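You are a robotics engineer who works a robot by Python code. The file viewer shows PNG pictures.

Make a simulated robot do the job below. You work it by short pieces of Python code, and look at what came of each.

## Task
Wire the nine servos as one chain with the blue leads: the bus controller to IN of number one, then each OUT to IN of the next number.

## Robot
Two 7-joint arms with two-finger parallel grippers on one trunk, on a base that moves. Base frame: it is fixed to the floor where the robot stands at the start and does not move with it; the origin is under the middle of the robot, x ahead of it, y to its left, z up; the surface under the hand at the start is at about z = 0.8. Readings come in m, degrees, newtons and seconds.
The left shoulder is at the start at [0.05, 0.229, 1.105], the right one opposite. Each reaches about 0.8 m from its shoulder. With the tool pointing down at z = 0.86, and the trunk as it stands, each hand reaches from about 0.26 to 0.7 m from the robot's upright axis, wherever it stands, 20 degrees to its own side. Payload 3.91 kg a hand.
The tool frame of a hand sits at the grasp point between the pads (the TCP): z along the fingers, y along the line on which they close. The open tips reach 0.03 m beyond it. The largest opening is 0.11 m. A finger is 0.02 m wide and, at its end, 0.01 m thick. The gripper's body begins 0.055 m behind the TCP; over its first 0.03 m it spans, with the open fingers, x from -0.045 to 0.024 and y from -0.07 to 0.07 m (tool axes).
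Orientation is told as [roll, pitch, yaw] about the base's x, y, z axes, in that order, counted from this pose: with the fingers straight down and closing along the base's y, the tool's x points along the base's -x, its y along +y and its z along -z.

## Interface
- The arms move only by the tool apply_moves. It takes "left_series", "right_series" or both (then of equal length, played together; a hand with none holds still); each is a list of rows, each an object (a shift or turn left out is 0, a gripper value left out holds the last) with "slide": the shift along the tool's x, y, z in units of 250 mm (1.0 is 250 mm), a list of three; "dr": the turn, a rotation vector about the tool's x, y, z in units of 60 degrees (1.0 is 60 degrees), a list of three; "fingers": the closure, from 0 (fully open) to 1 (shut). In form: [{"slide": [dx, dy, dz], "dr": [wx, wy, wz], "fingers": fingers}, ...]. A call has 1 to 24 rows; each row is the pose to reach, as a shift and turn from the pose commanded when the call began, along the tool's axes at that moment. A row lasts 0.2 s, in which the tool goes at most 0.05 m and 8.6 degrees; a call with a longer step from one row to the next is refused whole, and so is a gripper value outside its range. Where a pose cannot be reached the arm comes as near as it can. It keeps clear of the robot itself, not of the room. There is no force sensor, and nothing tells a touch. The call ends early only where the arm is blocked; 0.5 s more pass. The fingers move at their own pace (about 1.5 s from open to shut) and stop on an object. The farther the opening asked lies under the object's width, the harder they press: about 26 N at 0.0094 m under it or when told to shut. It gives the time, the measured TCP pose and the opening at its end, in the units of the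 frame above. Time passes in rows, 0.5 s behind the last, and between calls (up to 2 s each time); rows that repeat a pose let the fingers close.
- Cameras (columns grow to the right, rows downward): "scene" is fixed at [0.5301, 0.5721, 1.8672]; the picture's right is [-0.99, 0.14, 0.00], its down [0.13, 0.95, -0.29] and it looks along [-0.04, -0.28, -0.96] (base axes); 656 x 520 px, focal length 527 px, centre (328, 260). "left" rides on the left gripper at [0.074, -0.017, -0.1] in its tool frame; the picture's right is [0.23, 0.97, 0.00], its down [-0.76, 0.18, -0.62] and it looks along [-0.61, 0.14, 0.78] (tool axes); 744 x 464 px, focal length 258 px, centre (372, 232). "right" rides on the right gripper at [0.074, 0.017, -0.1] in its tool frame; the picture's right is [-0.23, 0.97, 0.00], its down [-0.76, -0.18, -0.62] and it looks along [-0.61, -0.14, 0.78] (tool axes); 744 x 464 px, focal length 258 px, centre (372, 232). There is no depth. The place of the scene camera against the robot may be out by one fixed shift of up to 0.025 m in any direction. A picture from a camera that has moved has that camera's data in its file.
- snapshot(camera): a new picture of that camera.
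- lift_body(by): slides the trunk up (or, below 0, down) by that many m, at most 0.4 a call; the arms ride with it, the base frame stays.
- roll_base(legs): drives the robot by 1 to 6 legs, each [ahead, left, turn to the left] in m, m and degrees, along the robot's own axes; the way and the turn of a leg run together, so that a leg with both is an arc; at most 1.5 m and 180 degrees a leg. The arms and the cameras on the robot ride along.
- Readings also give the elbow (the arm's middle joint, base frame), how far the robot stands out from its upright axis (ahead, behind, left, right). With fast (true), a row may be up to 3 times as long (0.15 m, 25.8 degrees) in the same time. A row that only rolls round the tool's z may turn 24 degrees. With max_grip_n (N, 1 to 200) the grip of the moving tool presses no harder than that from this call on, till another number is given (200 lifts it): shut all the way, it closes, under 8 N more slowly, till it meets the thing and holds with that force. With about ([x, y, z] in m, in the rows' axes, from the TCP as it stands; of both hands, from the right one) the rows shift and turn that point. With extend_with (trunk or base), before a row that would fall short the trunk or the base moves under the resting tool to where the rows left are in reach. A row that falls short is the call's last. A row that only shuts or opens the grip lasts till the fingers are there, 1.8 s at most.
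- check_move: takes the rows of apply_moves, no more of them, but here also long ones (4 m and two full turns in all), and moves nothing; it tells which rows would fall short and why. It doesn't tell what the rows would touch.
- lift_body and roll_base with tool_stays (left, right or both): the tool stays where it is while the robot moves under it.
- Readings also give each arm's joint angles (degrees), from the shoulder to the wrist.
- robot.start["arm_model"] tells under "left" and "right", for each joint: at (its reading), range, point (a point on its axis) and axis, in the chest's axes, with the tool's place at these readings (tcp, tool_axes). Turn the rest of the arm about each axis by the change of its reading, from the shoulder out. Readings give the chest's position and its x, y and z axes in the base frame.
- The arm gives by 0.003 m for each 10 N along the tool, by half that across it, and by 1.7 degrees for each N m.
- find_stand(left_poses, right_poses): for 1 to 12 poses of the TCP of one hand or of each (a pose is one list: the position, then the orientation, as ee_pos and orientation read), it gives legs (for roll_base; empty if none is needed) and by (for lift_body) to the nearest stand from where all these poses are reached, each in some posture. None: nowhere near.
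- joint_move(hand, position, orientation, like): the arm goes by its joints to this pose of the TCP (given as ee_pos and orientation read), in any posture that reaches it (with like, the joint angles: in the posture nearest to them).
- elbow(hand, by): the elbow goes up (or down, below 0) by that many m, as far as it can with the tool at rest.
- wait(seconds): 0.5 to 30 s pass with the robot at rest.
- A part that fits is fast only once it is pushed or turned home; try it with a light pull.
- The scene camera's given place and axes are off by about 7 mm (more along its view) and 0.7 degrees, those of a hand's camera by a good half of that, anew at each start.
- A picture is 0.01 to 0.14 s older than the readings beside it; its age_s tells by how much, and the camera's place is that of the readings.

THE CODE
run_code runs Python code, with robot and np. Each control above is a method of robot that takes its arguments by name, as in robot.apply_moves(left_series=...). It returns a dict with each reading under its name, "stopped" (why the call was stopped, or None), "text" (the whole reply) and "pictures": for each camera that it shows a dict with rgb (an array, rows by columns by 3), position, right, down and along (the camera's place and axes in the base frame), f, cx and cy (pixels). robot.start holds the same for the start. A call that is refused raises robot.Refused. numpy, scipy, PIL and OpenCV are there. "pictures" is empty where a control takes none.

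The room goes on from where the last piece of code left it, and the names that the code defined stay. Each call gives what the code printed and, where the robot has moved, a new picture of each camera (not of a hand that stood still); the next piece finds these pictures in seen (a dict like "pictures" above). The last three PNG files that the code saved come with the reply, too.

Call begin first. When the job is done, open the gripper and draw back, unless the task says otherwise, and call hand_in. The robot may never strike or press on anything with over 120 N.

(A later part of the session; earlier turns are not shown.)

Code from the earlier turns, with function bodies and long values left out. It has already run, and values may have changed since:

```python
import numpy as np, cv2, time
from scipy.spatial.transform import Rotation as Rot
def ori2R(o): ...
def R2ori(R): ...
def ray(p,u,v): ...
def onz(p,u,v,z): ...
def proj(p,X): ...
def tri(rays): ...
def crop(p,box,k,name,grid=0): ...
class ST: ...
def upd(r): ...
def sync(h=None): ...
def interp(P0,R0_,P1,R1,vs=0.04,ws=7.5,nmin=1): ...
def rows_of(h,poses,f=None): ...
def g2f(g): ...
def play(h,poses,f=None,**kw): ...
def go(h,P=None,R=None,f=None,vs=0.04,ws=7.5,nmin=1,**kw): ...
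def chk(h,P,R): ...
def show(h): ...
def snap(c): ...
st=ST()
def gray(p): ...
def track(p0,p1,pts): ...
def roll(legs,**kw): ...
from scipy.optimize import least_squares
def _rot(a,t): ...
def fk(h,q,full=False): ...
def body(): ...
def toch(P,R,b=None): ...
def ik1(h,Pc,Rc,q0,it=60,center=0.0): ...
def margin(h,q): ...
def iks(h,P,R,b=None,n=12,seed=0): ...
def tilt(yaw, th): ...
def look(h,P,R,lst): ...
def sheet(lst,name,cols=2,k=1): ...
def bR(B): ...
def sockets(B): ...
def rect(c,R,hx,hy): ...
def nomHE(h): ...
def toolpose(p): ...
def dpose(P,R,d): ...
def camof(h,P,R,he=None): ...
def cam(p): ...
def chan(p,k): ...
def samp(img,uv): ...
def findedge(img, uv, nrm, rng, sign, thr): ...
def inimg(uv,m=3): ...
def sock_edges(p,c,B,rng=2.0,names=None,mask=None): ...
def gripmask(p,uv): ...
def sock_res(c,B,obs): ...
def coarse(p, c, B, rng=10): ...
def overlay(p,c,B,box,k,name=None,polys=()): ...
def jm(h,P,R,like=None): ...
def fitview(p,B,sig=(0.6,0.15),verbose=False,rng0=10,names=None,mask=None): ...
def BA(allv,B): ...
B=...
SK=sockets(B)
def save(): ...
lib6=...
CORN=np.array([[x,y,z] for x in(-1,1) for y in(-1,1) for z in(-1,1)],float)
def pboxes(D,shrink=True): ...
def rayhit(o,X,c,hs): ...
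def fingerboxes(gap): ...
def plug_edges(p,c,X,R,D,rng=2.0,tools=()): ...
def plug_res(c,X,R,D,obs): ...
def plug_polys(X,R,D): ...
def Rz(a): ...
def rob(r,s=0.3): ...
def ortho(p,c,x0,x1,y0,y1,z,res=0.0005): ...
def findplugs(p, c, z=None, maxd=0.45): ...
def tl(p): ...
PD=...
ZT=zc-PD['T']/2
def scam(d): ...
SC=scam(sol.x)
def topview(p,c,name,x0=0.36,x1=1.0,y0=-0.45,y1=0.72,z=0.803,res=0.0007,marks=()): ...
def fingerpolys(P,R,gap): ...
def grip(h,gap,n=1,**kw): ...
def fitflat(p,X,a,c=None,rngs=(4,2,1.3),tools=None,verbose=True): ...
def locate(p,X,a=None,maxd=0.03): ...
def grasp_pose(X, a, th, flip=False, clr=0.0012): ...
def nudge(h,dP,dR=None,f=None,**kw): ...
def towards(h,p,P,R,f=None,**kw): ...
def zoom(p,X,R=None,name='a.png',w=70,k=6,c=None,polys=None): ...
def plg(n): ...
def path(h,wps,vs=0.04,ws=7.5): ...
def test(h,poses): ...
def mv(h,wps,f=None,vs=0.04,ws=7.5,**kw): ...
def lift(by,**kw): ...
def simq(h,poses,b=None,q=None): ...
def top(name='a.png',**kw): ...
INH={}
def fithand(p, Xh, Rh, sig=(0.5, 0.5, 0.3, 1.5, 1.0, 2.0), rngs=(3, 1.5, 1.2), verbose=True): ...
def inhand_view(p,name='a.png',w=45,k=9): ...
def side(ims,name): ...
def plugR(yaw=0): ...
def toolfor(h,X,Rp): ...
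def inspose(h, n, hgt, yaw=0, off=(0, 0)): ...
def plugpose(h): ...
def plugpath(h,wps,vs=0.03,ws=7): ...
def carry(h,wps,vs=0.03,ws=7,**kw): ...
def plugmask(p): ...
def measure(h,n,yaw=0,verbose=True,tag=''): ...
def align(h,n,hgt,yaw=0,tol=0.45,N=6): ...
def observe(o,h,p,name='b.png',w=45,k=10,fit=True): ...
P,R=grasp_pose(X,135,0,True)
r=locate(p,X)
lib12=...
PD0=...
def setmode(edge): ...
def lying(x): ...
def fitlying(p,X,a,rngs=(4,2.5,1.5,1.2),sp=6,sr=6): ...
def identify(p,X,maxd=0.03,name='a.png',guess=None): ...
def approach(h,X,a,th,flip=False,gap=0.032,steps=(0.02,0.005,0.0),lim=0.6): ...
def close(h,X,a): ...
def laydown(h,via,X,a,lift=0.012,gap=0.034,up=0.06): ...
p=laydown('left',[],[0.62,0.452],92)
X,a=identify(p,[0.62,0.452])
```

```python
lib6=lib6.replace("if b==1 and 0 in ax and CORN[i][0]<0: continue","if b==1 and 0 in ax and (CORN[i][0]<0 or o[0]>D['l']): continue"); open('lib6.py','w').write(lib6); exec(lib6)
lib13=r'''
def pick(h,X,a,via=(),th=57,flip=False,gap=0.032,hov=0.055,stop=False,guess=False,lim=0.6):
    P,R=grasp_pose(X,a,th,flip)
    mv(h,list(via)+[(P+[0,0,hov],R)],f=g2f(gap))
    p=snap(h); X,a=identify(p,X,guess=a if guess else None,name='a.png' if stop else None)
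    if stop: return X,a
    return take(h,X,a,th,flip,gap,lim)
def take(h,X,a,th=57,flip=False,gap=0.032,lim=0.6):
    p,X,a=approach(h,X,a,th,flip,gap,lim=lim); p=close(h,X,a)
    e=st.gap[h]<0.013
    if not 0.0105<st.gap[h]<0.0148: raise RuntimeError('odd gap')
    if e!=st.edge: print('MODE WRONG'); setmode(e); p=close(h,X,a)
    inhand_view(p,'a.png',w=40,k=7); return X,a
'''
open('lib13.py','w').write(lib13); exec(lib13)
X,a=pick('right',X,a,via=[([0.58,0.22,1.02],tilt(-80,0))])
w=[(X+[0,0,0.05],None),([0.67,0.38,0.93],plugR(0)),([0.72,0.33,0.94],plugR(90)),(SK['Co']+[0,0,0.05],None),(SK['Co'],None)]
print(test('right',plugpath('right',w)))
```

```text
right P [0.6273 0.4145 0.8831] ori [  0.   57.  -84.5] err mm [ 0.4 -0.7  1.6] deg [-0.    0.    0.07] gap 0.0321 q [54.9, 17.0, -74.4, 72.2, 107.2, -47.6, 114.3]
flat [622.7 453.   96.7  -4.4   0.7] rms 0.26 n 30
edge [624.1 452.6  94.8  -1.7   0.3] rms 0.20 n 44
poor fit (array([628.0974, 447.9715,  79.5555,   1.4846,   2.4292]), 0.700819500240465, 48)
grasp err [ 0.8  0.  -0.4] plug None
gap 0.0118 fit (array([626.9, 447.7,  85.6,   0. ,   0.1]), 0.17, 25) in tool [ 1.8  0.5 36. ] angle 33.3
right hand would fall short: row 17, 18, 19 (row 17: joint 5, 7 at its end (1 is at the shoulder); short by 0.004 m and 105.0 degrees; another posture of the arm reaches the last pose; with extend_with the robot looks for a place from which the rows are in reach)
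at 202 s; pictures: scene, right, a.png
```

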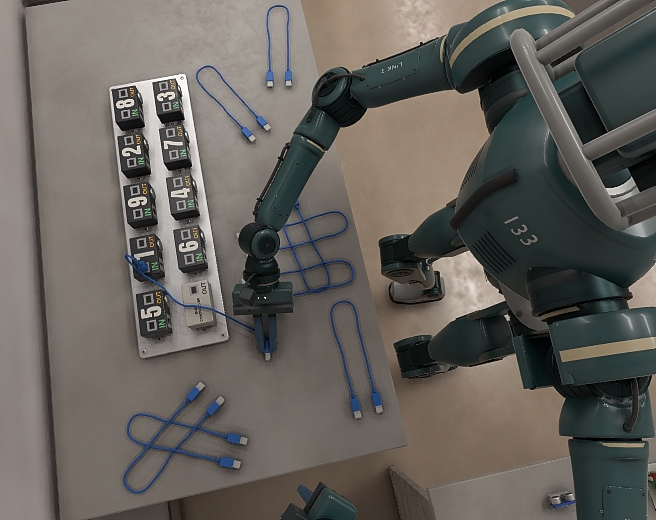

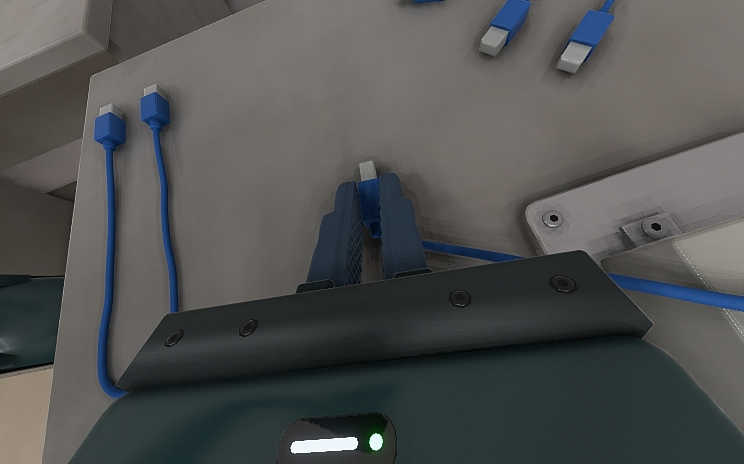

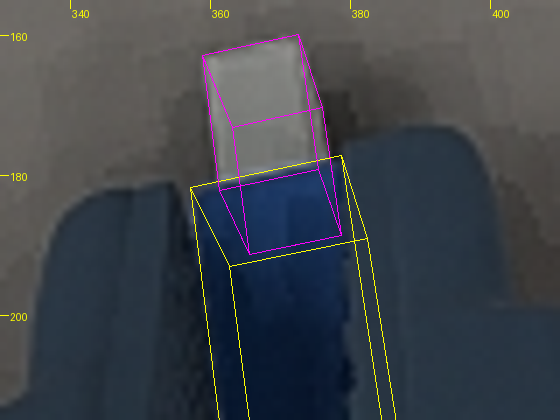

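```python
ps=plugpath('right',w); print(len(ps),st.q['right'])
q=np.array(st.q['right'])
for i,(P,R) in enumerate(ps):
    q,e=ik1('right',*toch(P,R),q,it=16,center=0.5)
    if i%4==0: print(i,q.round(),round(e,4))
for k in(2,3): print(test('right',plugpath('right',w[:k])))
for y in(90,-90):
    P,R=inspose('right','Co',0,y); print(y,[(round(m),q.round().tolist()) for m,q,e in iks('right',P,R)[:4]])
```

```text
37 [49.7, 17.2, -77.8, 72.1, 101.4, -34.6, 119.6]
0 [ 51.  19. -78.  77.  97. -35. 127.] 0.0
4 [ 58.  18. -75.  80.  86. -50. 125.] 0.0
8 [ 65.  14. -76.  81.  76. -64. 114.] 0.0
12 [ 71.  11. -80.  83.  66. -74. 103.] 0.0
16 [ 77.   9. -88.  89.  56. -79.  93.] 0.0
20 [ 80.  12. -92.  96.  47. -78.  77.] 0.0
24 [ 77.  23. -87.  96.  58. -62.  39.] 0.0
28 [ 74.  25. -80.  84.  81. -59. -10.] 0.0
32 [ 73.  18. -70.  62.  96. -75. -56.] 0.0
36 [ 66.   8. -65.  37.  92. -73. -76.] 0.0
every row is in reach
right hand would fall short: row 17 (row 17: joint 5, 7 at its end (1 is at the shoulder); short by 0.004 m and 105.0 degrees; another posture of the arm reaches the last pose; with extend_with the robot looks for a place from which the rows are in reach)
90 [(34, [76.0, 11.0, -91.0, 39.0, -63.0, 65.0, 104.0]), (33, [69.0, 10.0, -70.0, 39.0, -84.0, 72.0, 106.0]), (30, [63.0, 7.0, -52.0, 39.0, 79.0, -78.0, -74.0]), (22, [57.0, -1.0, -23.0, 39.0, 51.0, -88.0, -78.0])]
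-90 []
at 202 s; pictures: scene
```

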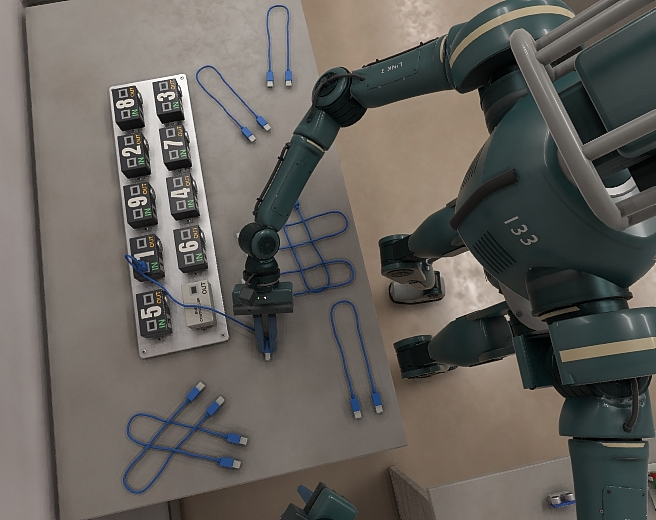

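```python
lib14=r'''
def rows_of(h,poses,f=None):
    P0,Rc=st.cmd[h]; out=[]; last=np.zeros(3)
    for P,R in poses:
        rv=Rot.from_matrix(Rc.T@R).as_rotvec(); n=np.linalg.norm(rv)
        if n>1e-6:
            alt=rv*(1-2*np.pi/n)
            if np.linalg.norm(alt-last)<np.linalg.norm(rv-last): rv=alt
        last=rv
        d={'slide':(Rc.T@(P-P0)/0.25).tolist(),'dr':(np.degrees(rv)/60).tolist()}
        if f is not None: d['fingers']=float(f)
        out.append(d)
    return out
'''
open('lib14.py','w').write(lib14); exec(lib14)
print(test('right',plugpath('right',w)))
carry('right',w[:4]); p=measure('right','Co',90); fithand(p,*INH['right']); inhand_view(p,'a.png',w=90,k=5)
```

```text
every row is in reach
right P [0.7546 0.2959 0.9248] ori [ -0.2 -33.4  94.9] err mm [-0.4  0.6 -2.5] deg [ 0.06 -0.16 -0.03] gap 0.0118 q [79.4, 12.1, -91.6, 42.2, 118.3, -67.2, -73.4]
 Co tip mm [ 0.93  0.71 36.18] deg [ 0.1 -0.1 -0. ] n 127 d [ 0.3 -0.1  0.7]
in hand d [-0.03 -0.56 -0.12  0.88  1.48 -0.17] n 17 rms 0.5
at 210 s; pictures: scene, right, a.png
```

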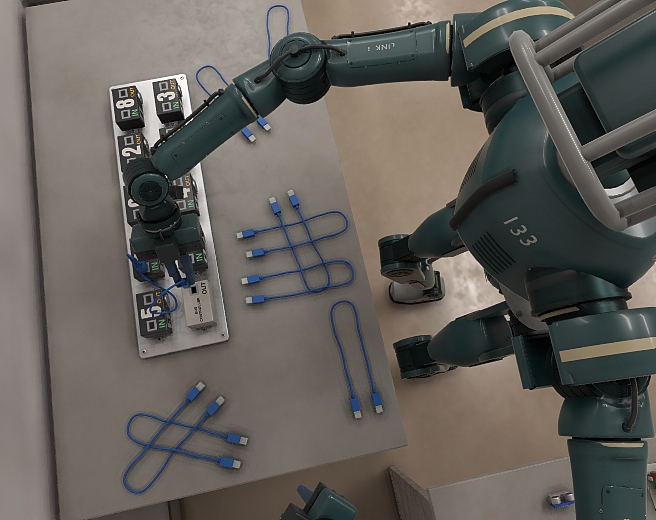

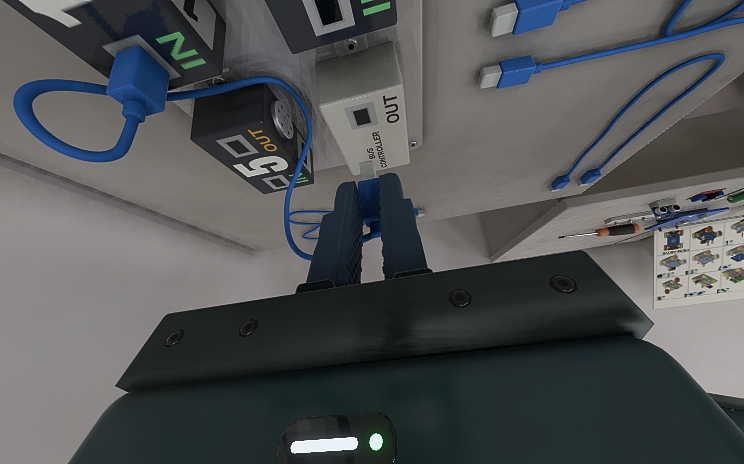

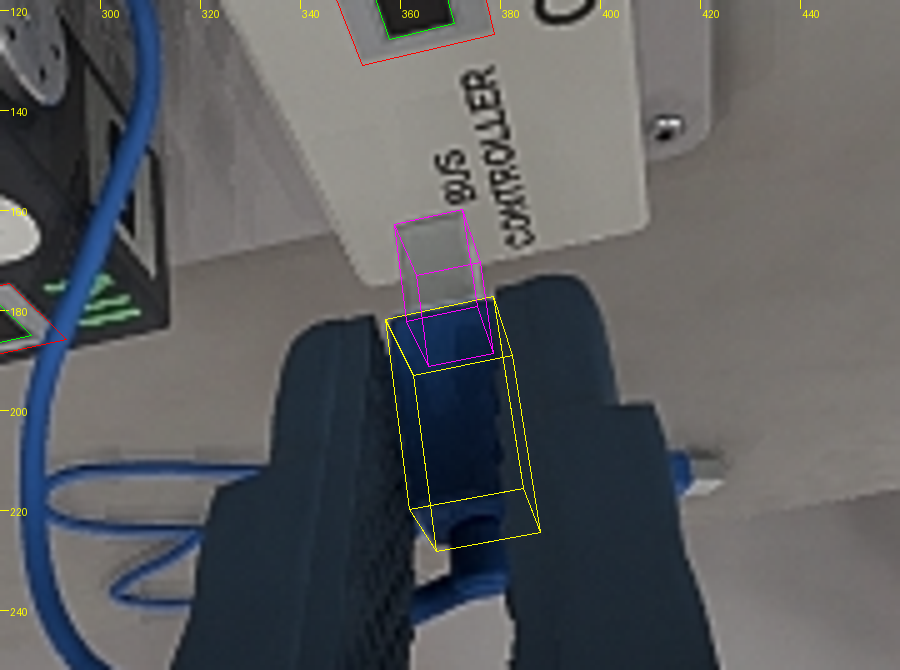

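```python
lib15=r'''
def insert(h,n,yaw=0,off=(0,0),maxlag=10.5):
    o=np.array([off[0],off[1]])*1e3
    for k in range(7):
        p=measure(h,n,yaw,verbose=False); e=p['e']
        if np.abs(e[:2]-o).max()<0.5 and abs(e[2]-4)<1.5 and np.abs(p['ea']).max()<0.7: break
        if k<6: towards(h,p,*inspose(h,n,0.004,yaw,off),vs=0.012)
    print('aligned',e.round(2),p['ea'].round(1),'n',len(p.get('obs',[]))); r=fithand(p,*INH[h],sig=(1,0.5,0.3,1,1,1))
    if r is not None and (np.abs(r[2][:2]).max()>1.0): inhand_view(p,'a.png'); raise RuntimeError('plug moved in hand')
    z=e[2]; log=[]
    for k in range(16):
        dz=2.5 if e[2]>-5 else 2.0; lat=-(e[:2]-o)*(0.8 if e[2]>0.5 else 0)
        nudge(h,bR(B)@np.array([lat[0],lat[1],-dz])*1e-3); z-=dz
        p=measure(h,n,yaw,verbose=False); e=p['e']; log.append((round(z,1),*e.round(1).tolist()))
        if e[2]<-11.2: break
        if (e[2]>-2.5 and e[2]-z>4.5) or e[2]-z>maxlag:
            print(log); inhand_view(p,'a.png'); nudge(h,np.array([0,0,(e[2]-z-1)*1e-3])); raise RuntimeError('blocked at %.1f'%e[2])
    print('push (cmd z, x, y, z)',[tuple(float(v) for v in l) for l in log])
    dz=max(0,z-(e[2]-7)); nudge(h,np.array([0,0,-dz*1e-3])); z-=dz; p=measure(h,n,yaw,verbose=False); e0=p['e']
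    up=e0[2]+4-z; nudge(h,np.array([0,0,up*1e-3])); p2=measure(h,n,yaw,verbose=False); e1=p2['e']
    nudge(h,np.array([0,0,-0.005])); print('home',e0.round(2),'under pull',e1.round(2))
    inhand_view(p2,'a.png',w=40,k=7)
    if e1[2]-e0[2]>0.6: raise RuntimeError('came out under pull')
    return p2
def release(h,n,yaw=0,back=0.06,gap=0.032):
    grip(h,gap); nudge(h,-st.cmd[h][1][:,2]*back,vs=0.015); p=snap(h); fitview(p,B,sig=(0.45,0.06),rng0=0)
    zoom(p,SK[n]+[0,0,0.0006],plugR(yaw),'a.png',w=45,k=6); return p
'''
open('lib15.py','w').write(lib15); exec(lib15)
INH['right'][0][1]=0.0002
p=insert('right','Co',90)
```

```text
aligned [-0.15  0.41  4.  ] [-0.4 -0.  -0. ] n 145
in hand d [ 0.3  -0.5  -0.01  0.58 -0.7   0.59] n 25 rms 0.25
push (cmd z, x, y, z) [(1.5, 0.2, -0.3, 1.8), (-1.0, -0.4, 0.3, -0.5), (-3.5, 0.2, 0.4, -2.6), (-6.0, 0.0, 0.0, -3.6), (-8.5, 0.1, 0.0, -5.9), (-10.5, 0.1, 0.2, -6.6), (-12.5, 0.1, 0.3, -7.4), (-14.5, 0.1, 0.2, -7.9), (-16.5, 0.2, 0.4, -10.9), (-18.5, 0.1, 0.2, -12.3)]
home [  0.17   0.29 -12.42] under pull [  0.1    0.18 -12.36]
at 218 s; pictures: scene, right, a.png
```

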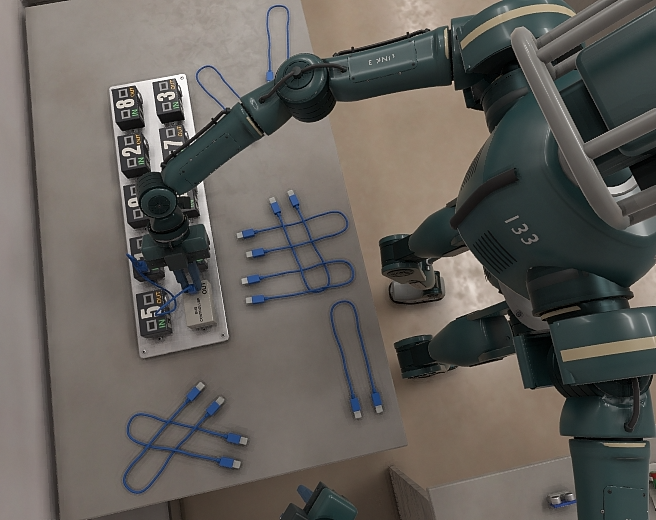

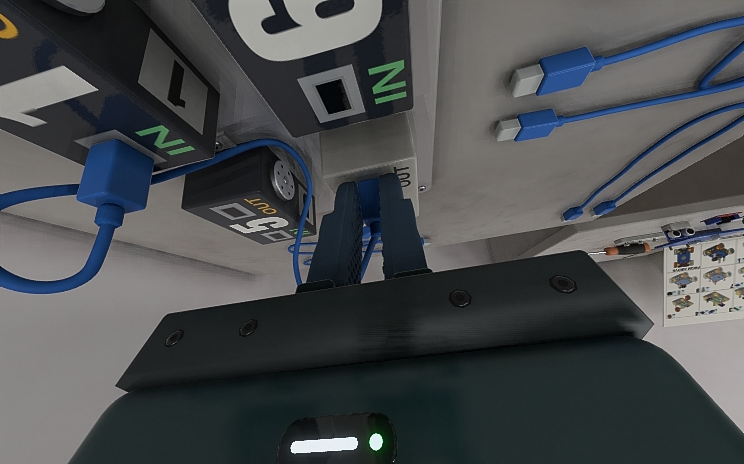

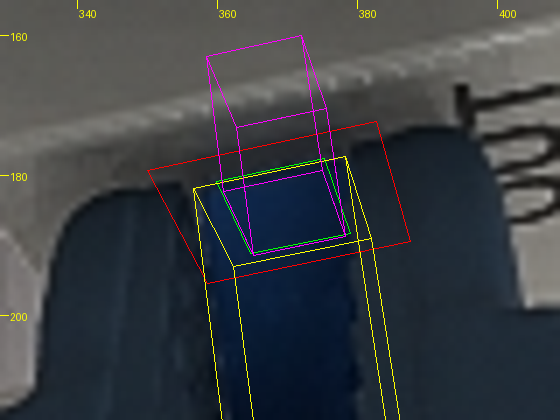

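```python
p=release('right','Co',90)
mv('right',[([0.72,0.20,1.04],None),([0.58,0.05,1.05],tilt(0,20))])
top('b.png',x0=0.38,x1=0.98,y0=-0.1,y1=0.7,res=0.0008,z=0.82)
```

```text
right P [0.5802 0.0498 1.0501] ori [ -0.1 -20.2   0. ] err mm [ 0.2 -0.2  0.1] deg [-0.09 -0.2  -0.03] gap 0.032 q [110.5, 69.1, -107.5, 124.2, 80.0, -76.0, 56.8]
at 224 s; pictures: scene, right, a.png, b.png
```

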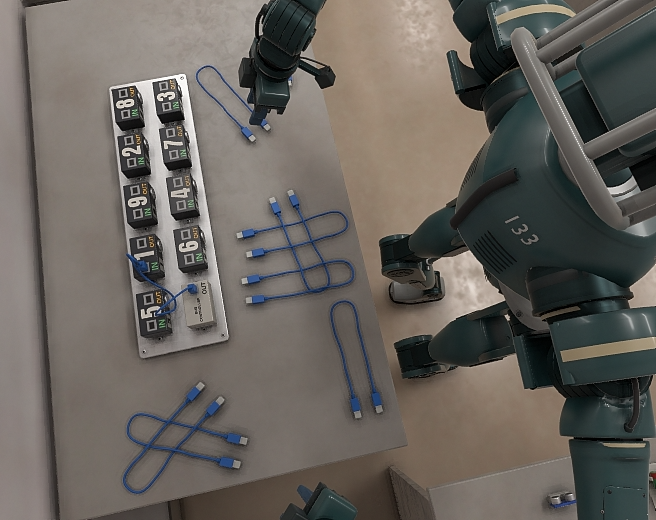

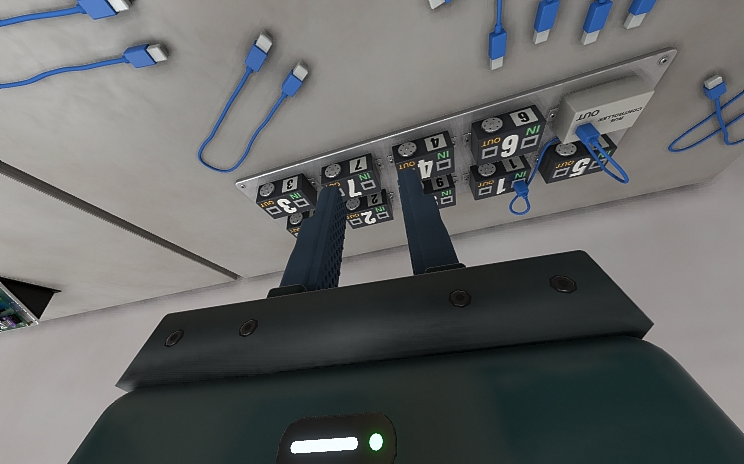

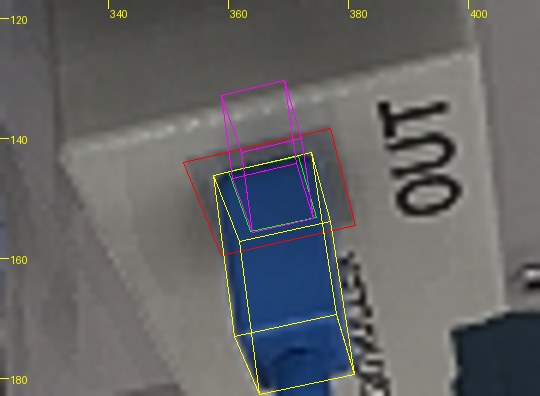

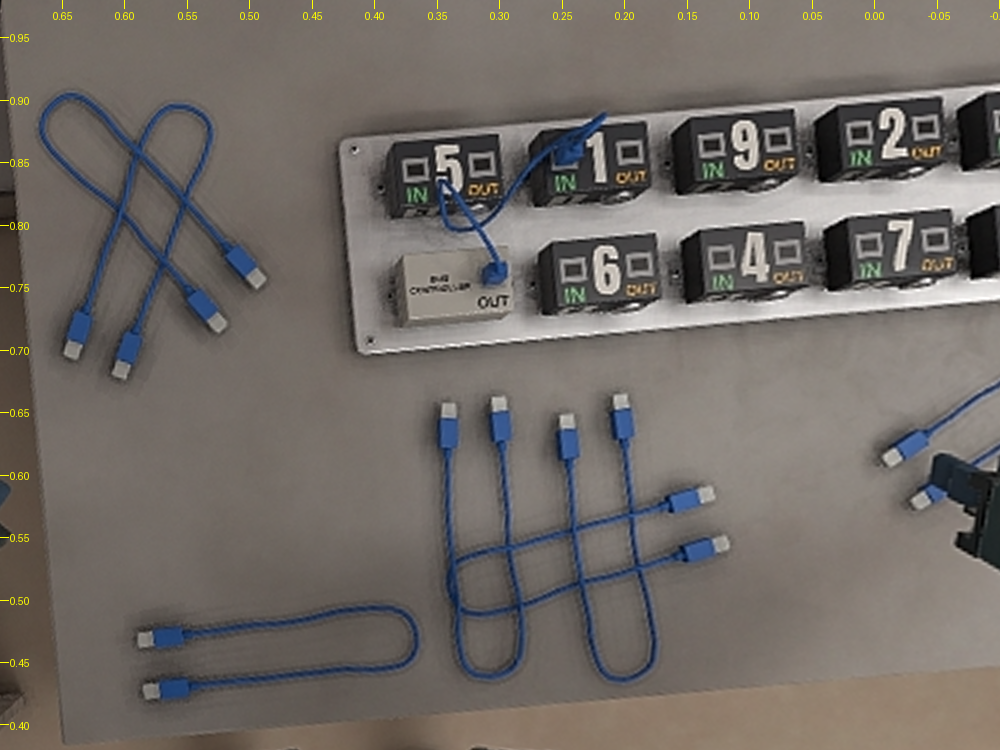

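```python
X,a=plg('F1'); X,a=pick('left',X,a,th=0,flip=True,gap=0.03)
p=laydown('left',[(0.56,0.55,70),(0.63,0.49,40)],[0.655,0.42],15); F1=identify(p,[0.655,0.42],name=None)
X,a=plg('F2'); X,a=pick('left',X,a,th=0,flip=True,gap=0.03)
p=laydown('left',[(0.52,0.57,60)],[0.61,0.55],10); F2=identify(p,[0.61,0.55],name=None)
mv('left',[([0.58,0.68,1.0],tilt(190,-30))])
top('b.png',x0=0.38,x1=0.98,y0=-0.1,y1=0.7,res=0.001,z=0.805)
```

```text
left P [0.4694 0.564  0.8862] ori [  0.1   0.2 -83.5] err mm [-0.6 -1.1 -1.4] deg [ 0.21 -0.08 -0.15] gap 0.0299 q [82.8, 61.9, -108.7, 128.8, 71.0, -73.1, -13.7]
flat [467.9 578.4  96.8  -0.   -1.1] rms 0.11 n 40
edge [467.5 576.5  98.5  -2.6   8.4] rms 0.50 n 32
grasp err [-0.   0.9  0.1] plug (array([467.9, 578.2,  97.2,  -2.2,  -1.6]), 0.21, 43)
gap 0.014 fit (array([468.5, 576.8,  98. ,  -1.1,   0.3]), 0.16, 20) in tool [11.6 -0.1 25.7] angle 91.3
left P [0.643  0.4168 0.8447] ori [  -0.3   -0.2 -165.2] err mm [-1.  -0.1 -1.5] deg [ 0.25 -0.02 -0.2 ] gap 0.0141 q [80.0, 20.1, -105.7, 78.2, 84.5, -69.9, -105.3]
flat [656.2 420.4  14.7  -1.3  -2.3] rms 0.11 n 39
edge [655.7 419.9  12.    3.8   6.7] rms 0.21 n 31
left P [0.4295 0.5628 0.8884] ori [  0.3   0.1 -83.5] err mm [0.9 2.7 0.8] deg [ 0.13 -0.29 -0.28] gap 0.0299 q [81.7, 65.3, -110.8, 136.7, 66.0, -73.7, -8.3]
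flat [428.4 572.8  96.7   1.1  -0.5] rms 0.09 n 39
edge [428.4 573.8  95.3  -1.7   8.8] rms 0.25 n 31
grasp err [ 0.3 -0.   0.1] plug (array([427.3, 572.7,  96.8,  -0.8,  -0.5]), 0.23, 44)
gap 0.014 fit (array([427.9, 572.8,  97.7,  -0.6,   0.2]), 0.15, 20) in tool [11.3 -0.2 26.1] angle 90.6
left P [0.5983 0.5501 0.847 ] ori [   0.1    0.2 -170.1] err mm [-0.6  2.2  1.1] deg [-0.03 -0.08 -0.1 ] gap 0.0141 q [85.6, 43.2, -114.0, 97.0, 82.7, -63.5, -114.2]
flat [611.2 555.2  26.5   6.6   1.8] rms 0.17 n 38
edge [610.  554.7  28.3   3.4 -11.9] rms 0.41 n 33
left P [0.5829 0.6831 1.001 ] ori [   0.2   30.2 -170. ] err mm [2.9 3.1 1. ] deg [-0.14 -0.23 -0.1 ] gap 0.034 q [100.3, 80.5, -109.1, 125.5, 59.5, -65.4, -117.8]
at 250 s; pictures: scene, left, a.png, b.png
```

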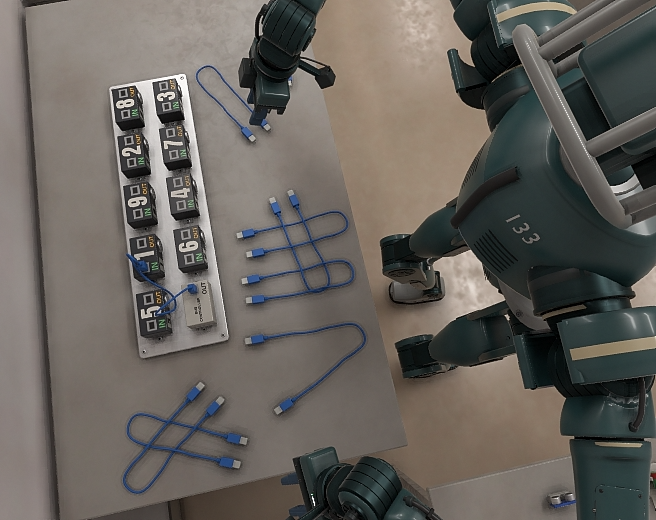

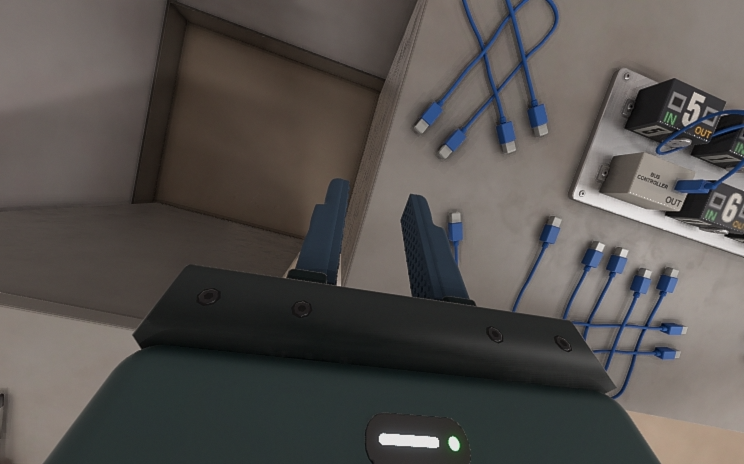

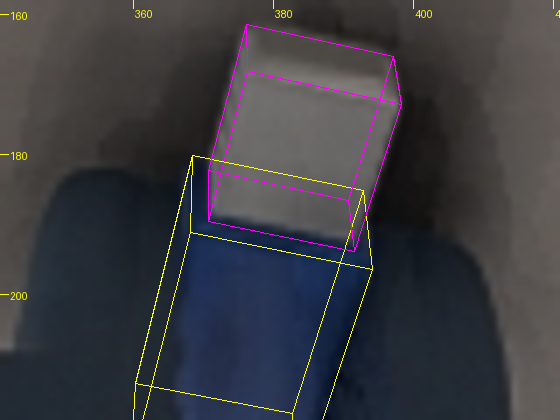

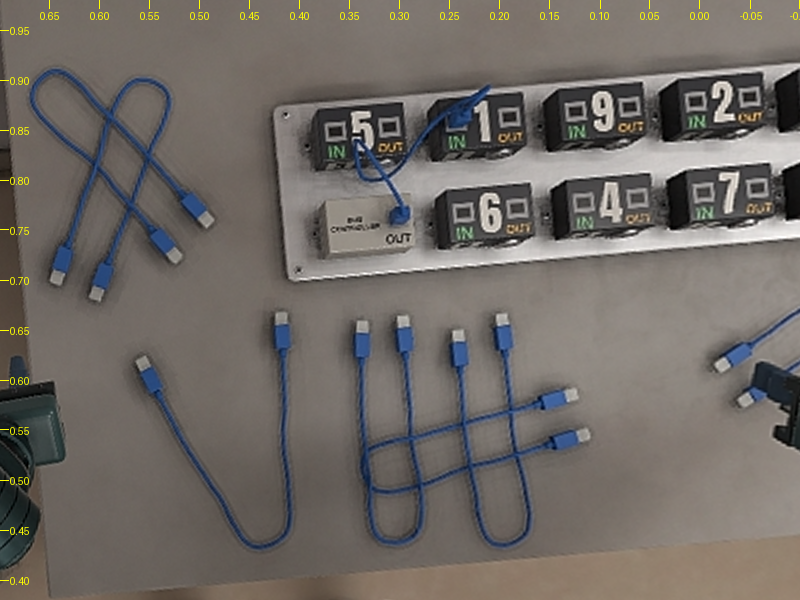

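```python
lib16=r'''
MODE={}
def scene_plugs(p=None):
    p=snap('scene') if p is None else p; setmode(False); return [(X.round(3),a) for X,a in findplugs(p,SC,maxd=3)]
def near(lst,xy): return min(lst,key=lambda q:np.linalg.norm(q[0][:2]-np.array(xy)))
def carry2(wl,wr,vs=0.03,ws=7,**kw):
    # both hands together; wl, wr: equally many plug waypoints
    cur={h:plugpose(h) for h in('left','right')}; ps={'left':[],'right':[]}
    for a,b in zip(wl,wr):
        tg={h:(cur[h][0] if w[0] is None else np.array(w[0],float),cur[h][1] if w[1] is None else w[1]) for h,w in(('left',a),('right',b))}
        n=max(len(interp(*cur[h],*tg[h],vs,ws)) for h in tg)
        for h in tg: ps[h]+=[toolfor(h,*q) for q in interp(*cur[h],*tg[h],vs,ws,n)]
        cur=tg
    k=max(1,int(np.ceil(len(ps['left'])/24)))
    t=robot.check_move(**{h+'_series':rows_of(h,ps[h][::-1][::k][::-1]) for h in ps})['text']
    if 'every row' not in t: raise RuntimeError('not reachable: '+t)
    for i in range(0,len(ps['left']),20):
        r=upd(robot.apply_moves(**{h+'_series':rows_of(h,ps[h][i:i+20]) for h in ps},**kw))
        bad=bool(r.get('stopped'))
        for h in ps:
            st.cmd[h]=ps[h][i:i+20][-1]; bad|=np.linalg.norm(st.meas[h][0]-st.cmd[h][0])>0.012
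        if bad: print(r['text']); sync(); raise RuntimeError('move failed')
    show('left'); show('right')
def midroll(h,Rend):
    # plug orientation half-way through the roll, the camera passing on the outer side
    s=1 if h=='right' else -1; Rh=INH[h][1]
    Rt=tilt(B['yaw']+180,-42)@Rot.from_euler('z',90*s,degrees=True).as_matrix()
    return Rt@Rh
'''
open('lib16.py','w').write(lib16); exec(lib16)
roll([[0,0.05,-0.5]]); print(st.base)
sp=scene_plugs(); F1=near(sp,[0.655,0.42]); F2=near(sp,[0.61,0.555]); print(F1,F2)
X,a=pick('right',*F1,via=[([0.58,0.2,1.03],tilt(90,0)),([0.6,0.33,0.97],tilt(182,-40))]); MODE['right']=st.edge
carry('right',[(X+[0,0,0.03],None),([0.655,0.35,0.87],None)])
```

```text
[ 0.1453  0.3766 -0.2   ]
(array([0.654, 0.419, 0.807]), 4) (array([0.61 , 0.554, 0.807]), 28)
right P [0.6186 0.4142 0.8831] ori [   0.3   57.  -176. ] err mm [-1.3 -2.4  1.6] deg [-0.16 -0.01 -0.25] gap 0.032 q [87.2, -1.6, -129.1, 99.6, 22.2, -78.8, -52.2]
flat [655.2 418.4   3.3  -0.5  -0.5] rms 0.12 n 48
edge [653.5 418.    3.3  -9.9  -9.3] rms 0.44 n 40
grasp err [-0.3  0.3 -0.5] plug (array([654.5, 419.2,   3.8,   1.3,   2.2]), 0.2, 55)
gap 0.0139 fit (array([655.5, 419.4,   3.8,   0.5,   0. ]), 0.15, 30) in tool [ 2.3  0.5 40.2] angle 32.2
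right P [0.6215 0.3473 0.8887] ori [  -0.6   57.3 -176.5] err mm [ 1.5 -0.8 -1.1] deg [ 0.17 -0.    0.21] gap 0.0139 q [85.3, 13.2, -127.7, 109.0, 12.6, -78.9, -55.8]
at 263 s; pictures: scene, right, left, a.png
```

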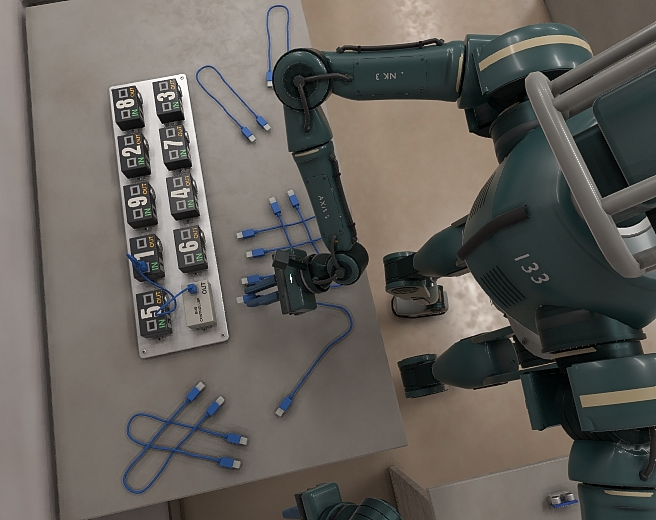

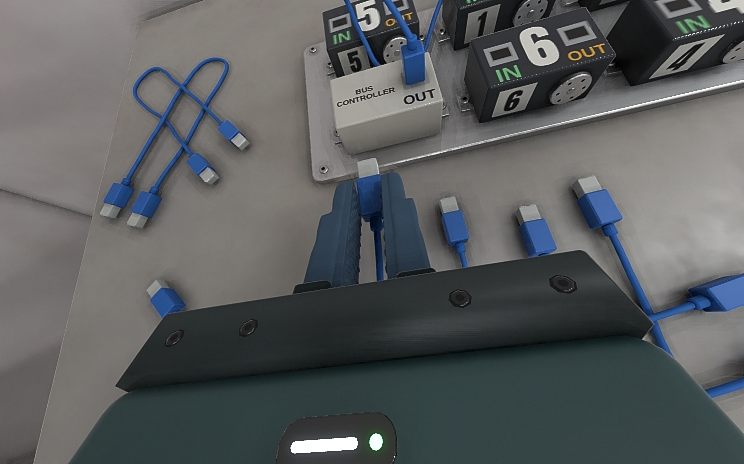

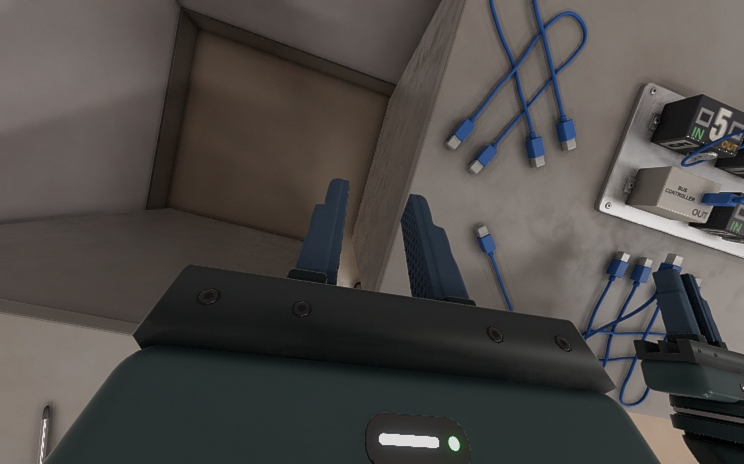

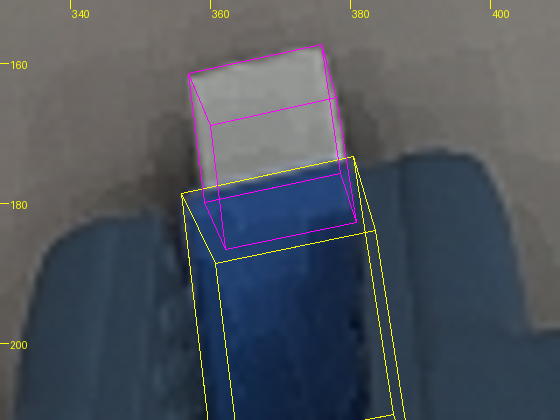

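```python
carry('right',[([0.655,0.32,0.87],None)])
sp=scene_plugs(); F2=near(sp,[0.61,0.555]); print(F2)
X,a=pick('left',*F2); MODE['left']=st.edge
carry('left',[(X+[0,0,0.05],None)])
```

```text
right P [0.6219 0.3198 0.8881] ori [  -0.4   57.3 -176.5] err mm [ 1.9  1.7 -1.7] deg [ 0.06 -0.01  0.04] gap 0.0139 q [84.6, 19.1, -127.6, 111.8, 9.0, -77.8, -57.4]
(array([0.608, 0.555, 0.807]), 52)
left P [0.5853 0.5281 0.8809] ori [   0.3   57.2 -127.3] err mm [-1.6  0.1 -0.6] deg [ 0.06 -0.25  0.45] gap 0.0321 q [73.0, 16.2, -112.7, 101.1, 35.0, -115.6, -35.5]
flat [608.8 556.1  52.8  -1.   -0.9] rms 0.20 n 49
edge [608.3 555.1  50.9   0.7   8.1] rms 0.30 n 37
grasp err [-0.3  0.  -0.2] plug (array([609.1, 557. ,  52.2,   0.6,  -1. ]), 0.22, 53)
gap 0.0139 fit (array([608.8, 557.4,  51.8,   0.3,   0.1]), 0.17, 29) in tool [ 2.6 -0.1 39.7] angle 32.9
left P [0.5868 0.5304 0.874 ] ori [  -0.6   56.8 -127.7] err mm [-1.4  1.  -2.3] deg [-0.09  0.12  0.26] gap 0.0139 q [76.0, 14.5, -117.4, 99.6, 39.4, -111.8, -32.4]
at 270 s; pictures: scene, right, left, a.png
```

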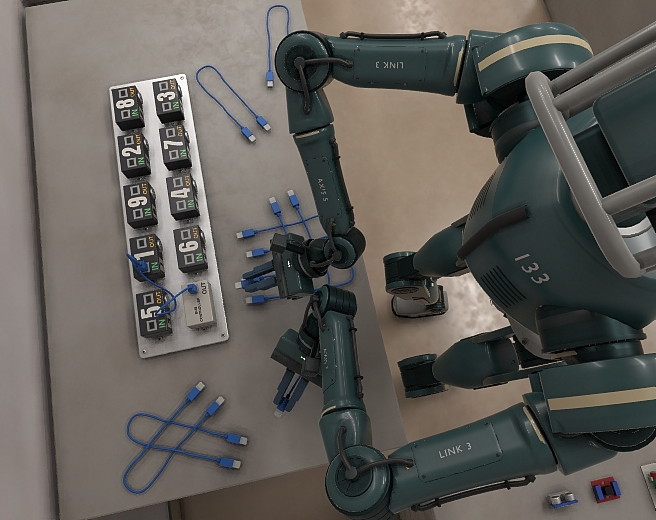

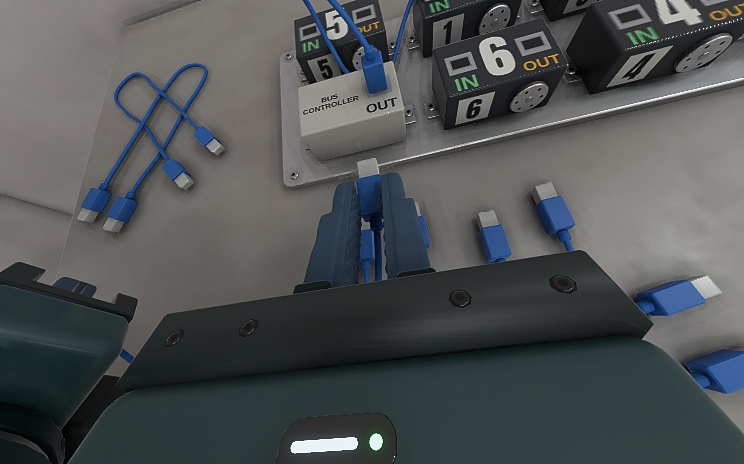

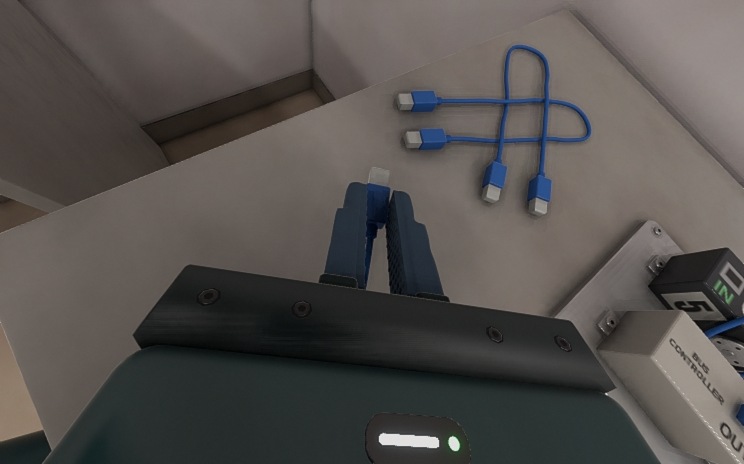

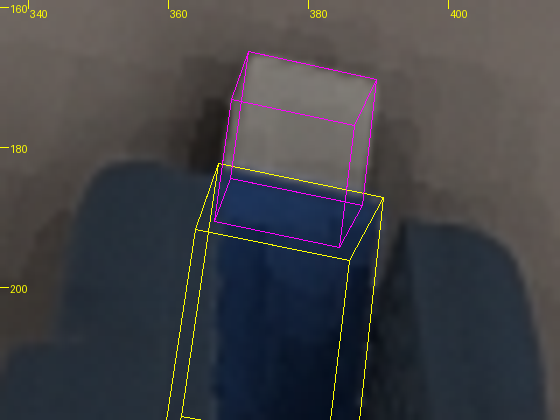

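```python
def bothup(yc,x=0.66,z=1.0,sep=0.22,yl=0,yr=0):
    L=np.array([x,yc+sep/2,z]); Rr=np.array([x,yc-sep/2,z])
    f=lambda h:tilt(B['yaw']+180,-50)@INH[h][1]
    carry2([(L-[0,0,0.04],f('left')),(L,midroll('left',None)),(L,plugR(0)),(L,plugR(yl))],[(Rr-[0,0,0.04],f('right')),(Rr,midroll('right',None)),(Rr,plugR(0)),(Rr,plugR(yr))])
bothup(0.42,x=0.67,z=0.98,sep=0.23)
```

```text
left P [0.649  0.5331 1.0154] ori [  0.1 -33.1   4.9] err mm [-1.7 -0.4  0.7] deg [ 0.1  -0.16  0.13] gap 0.014 q [69.9, 41.3, -73.5, 115.1, 45.6, -89.7, 73.2]
right P [0.6515 0.3031 1.0166] ori [  0.  -32.4   4.7] err mm [0.8 0.2 1.4] deg [ 0.02 -0.21 -0.12] gap 0.014 q [65.2, 28.2, -67.5, 110.0, 42.2, -93.5, 64.8]
at 278 s; pictures: scene, right, left
```

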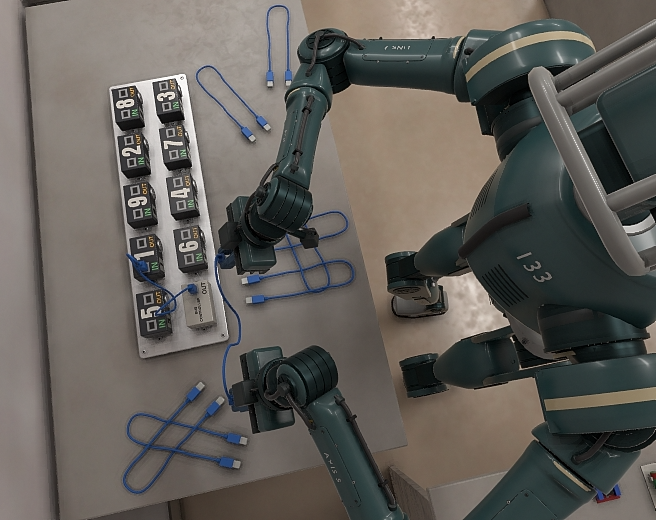

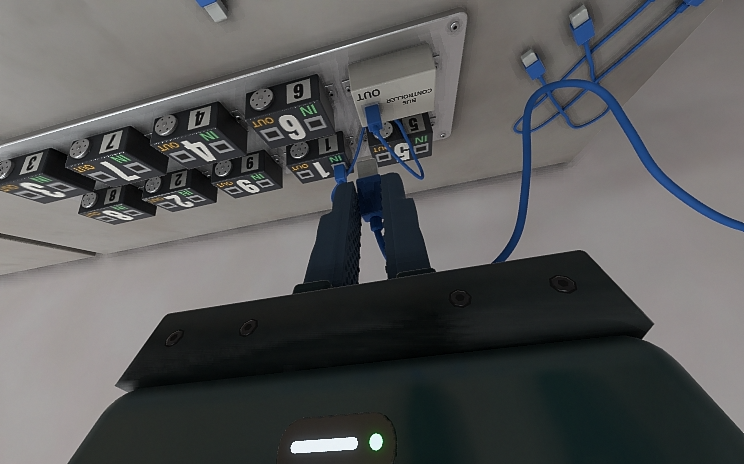

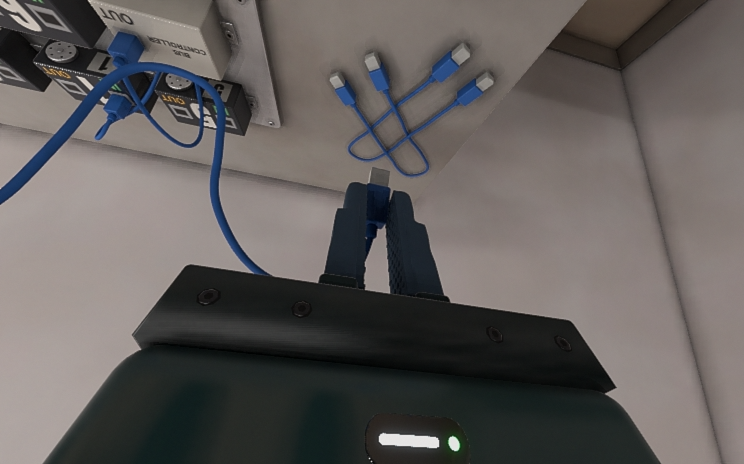

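```python
carry2([([0.66,0.52,1.04],None)],[([0.66,0.32,1.04],None)])
roll([[0.06,-0.27,0]]); print(st.base)
def over(n,dx=0,dy=0,hgt=0.03): return SK[n]+bR(B)@np.array([dx,dy,hgt+PD['l']])
carry2([(over('1o',0.055,0,0.15),plugR(0)),(over('1o',0.055,0,0.025),None)],[(over('2i',0.055,0,0.15),plugR(0)),(over('2i',0.055,0,0.025),None)])
carry2([(over('1o',0,0,0.02),None)],[(over('2i',0,0,0.02),None)])
```

```text
left P [0.64   0.517  1.0736] ori [  0.1 -33.2   4.7] err mm [-0.7 -1.5 -1.1] deg [ 0.11 -0.26 -0.07] gap 0.0139 q [75.7, 38.0, -69.1, 116.5, 51.9, -98.0, 73.6]
right P [0.6394 0.3177 1.0761] ori [ -0.1 -32.2   4.8] err mm [-1.3 -0.2  0.9] deg [-0.08 -0.02 -0.08] gap 0.014 q [70.8, 24.3, -63.6, 111.1, 47.3, -101.8, 66.0]
[ 0.2046  0.1001 -0.1   ]
left P [0.8861 0.2059 0.9189] ori [  0.1 -32.9   4.6] err mm [ 0.4 -2.7  0.4] deg [ 0.08  0.04 -0.17] gap 0.0139 q [69.1, 12.5, -75.1, 54.6, 42.2, -64.0, 51.7]
right P [0.903  0.028  0.9147] ori [ -0.1 -32.2   4.7] err mm [ 2.2 -0.8 -4.3] deg [-0.08 -0.02 -0.18] gap 0.014 q [68.0, 4.4, -67.4, 42.5, 42.5, -59.4, 34.9]
left P [0.8338 0.2047 0.9105] ori [  0.2 -32.9   4.6] err mm [ 2.9  0.8 -3. ] deg [ 0.16  0.05 -0.11] gap 0.0139 q [65.9, 20.3, -77.3, 73.8, 38.5, -70.2, 62.1]
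right P [0.8486 0.0219 0.9108] ori [ -0.1 -32.2   4.7] err mm [ 2.6 -2.3 -3.2] deg [-0.08 -0.02 -0.18] gap 0.014 q [62.3, 15.0, -68.5, 66.8, 37.6, -67.4, 46.0]
at 287 s; pictures: scene, right, left
```

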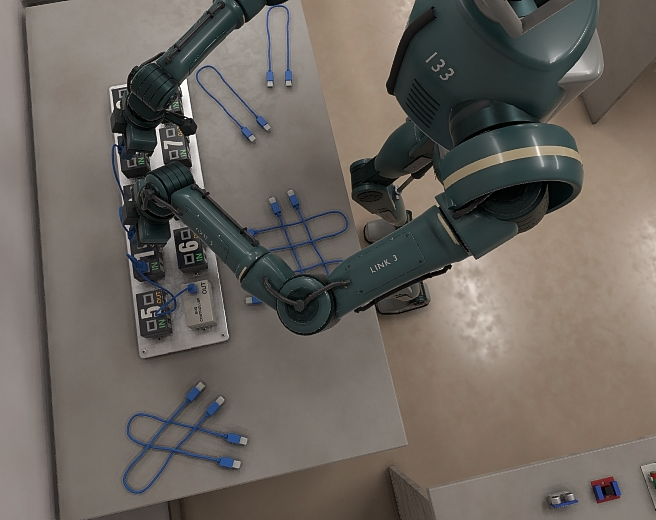

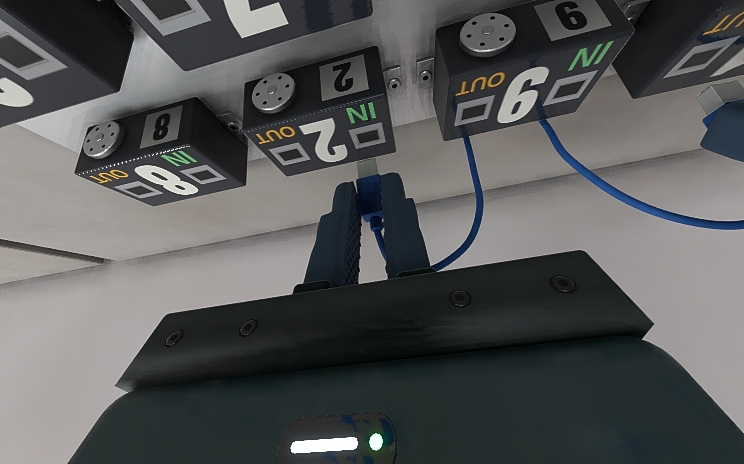

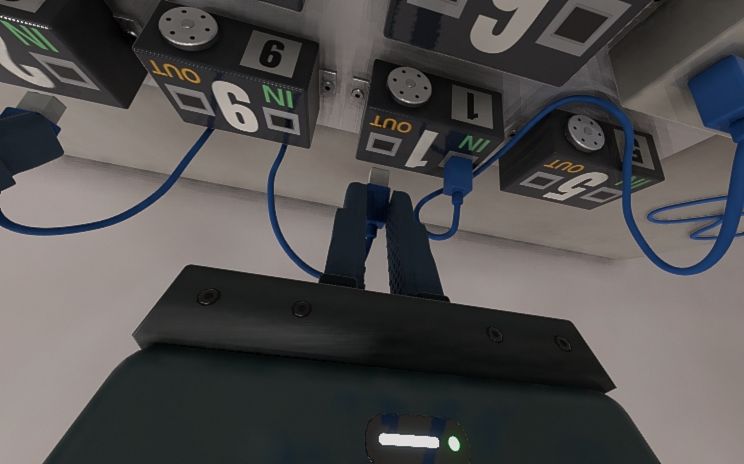

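```python
setmode(MODE['left']); p=insert('left','1o',0); i1=inhand_view(p,None,w=40,k=6); grip('left',0.032)
setmode(MODE['right']); p=insert('right','2i',0); i2=inhand_view(p,None,w=40,k=6); side([i1,i2],'a.png')
```

```text
aligned [-0.29  0.33  3.76] [ 0.2  0.1 -0. ] n 332
in hand d [-0.03 -0.08  0.05  0.55 -0.06 -0.13] n 22 rms 0.22
push (cmd z, x, y, z) [(1.3, -0.4, -0.3, 1.5), (-1.2, 0.6, -0.8, -0.6), (-3.7, 0.1, -0.2, -1.9), (-6.2, 0.2, -0.3, -3.4), (-8.7, 0.1, -0.4, -5.9), (-10.7, 0.1, -0.4, -6.0), (-12.7, 0.1, -0.4, -7.0), (-14.7, 0.1, -0.4, -7.1), (-16.7, 0.1, -0.4, -7.9), (-18.7, 0.0, -0.4, -11.0), (-20.7, 0.1, -0.4, -12.3)]
home [  0.08  -0.37 -12.34] under pull [ -0.07  -0.33 -12.21]
aligned [ 0.06 -0.02  4.94] [ 0.  -0.1 -0.2] n 327
in hand d [-0.02  0.22  0.04 -0.75  0.57 -0.06] n 28 rms 0.2
push (cmd z, x, y, z) [(2.4, 0.0, -0.0, 2.8), (-0.1, -0.0, -0.2, -0.5), (-2.6, -0.1, 0.5, -1.6), (-5.1, -0.1, 0.6, -3.0), (-7.6, -0.1, 0.6, -5.5), (-9.6, -0.1, 0.6, -6.3), (-11.6, -0.1, 0.5, -6.9), (-13.6, -0.1, 0.5, -7.4), (-15.6, -0.1, 0.5, -7.9), (-17.6, -0.1, 0.5, -10.7), (-19.6, -0.1, 0.6, -12.2)]
home [ -0.14   0.56 -12.22] under pull [ -0.27   0.57 -12.18]
at 305 s; pictures: scene, right, left, a.png
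```

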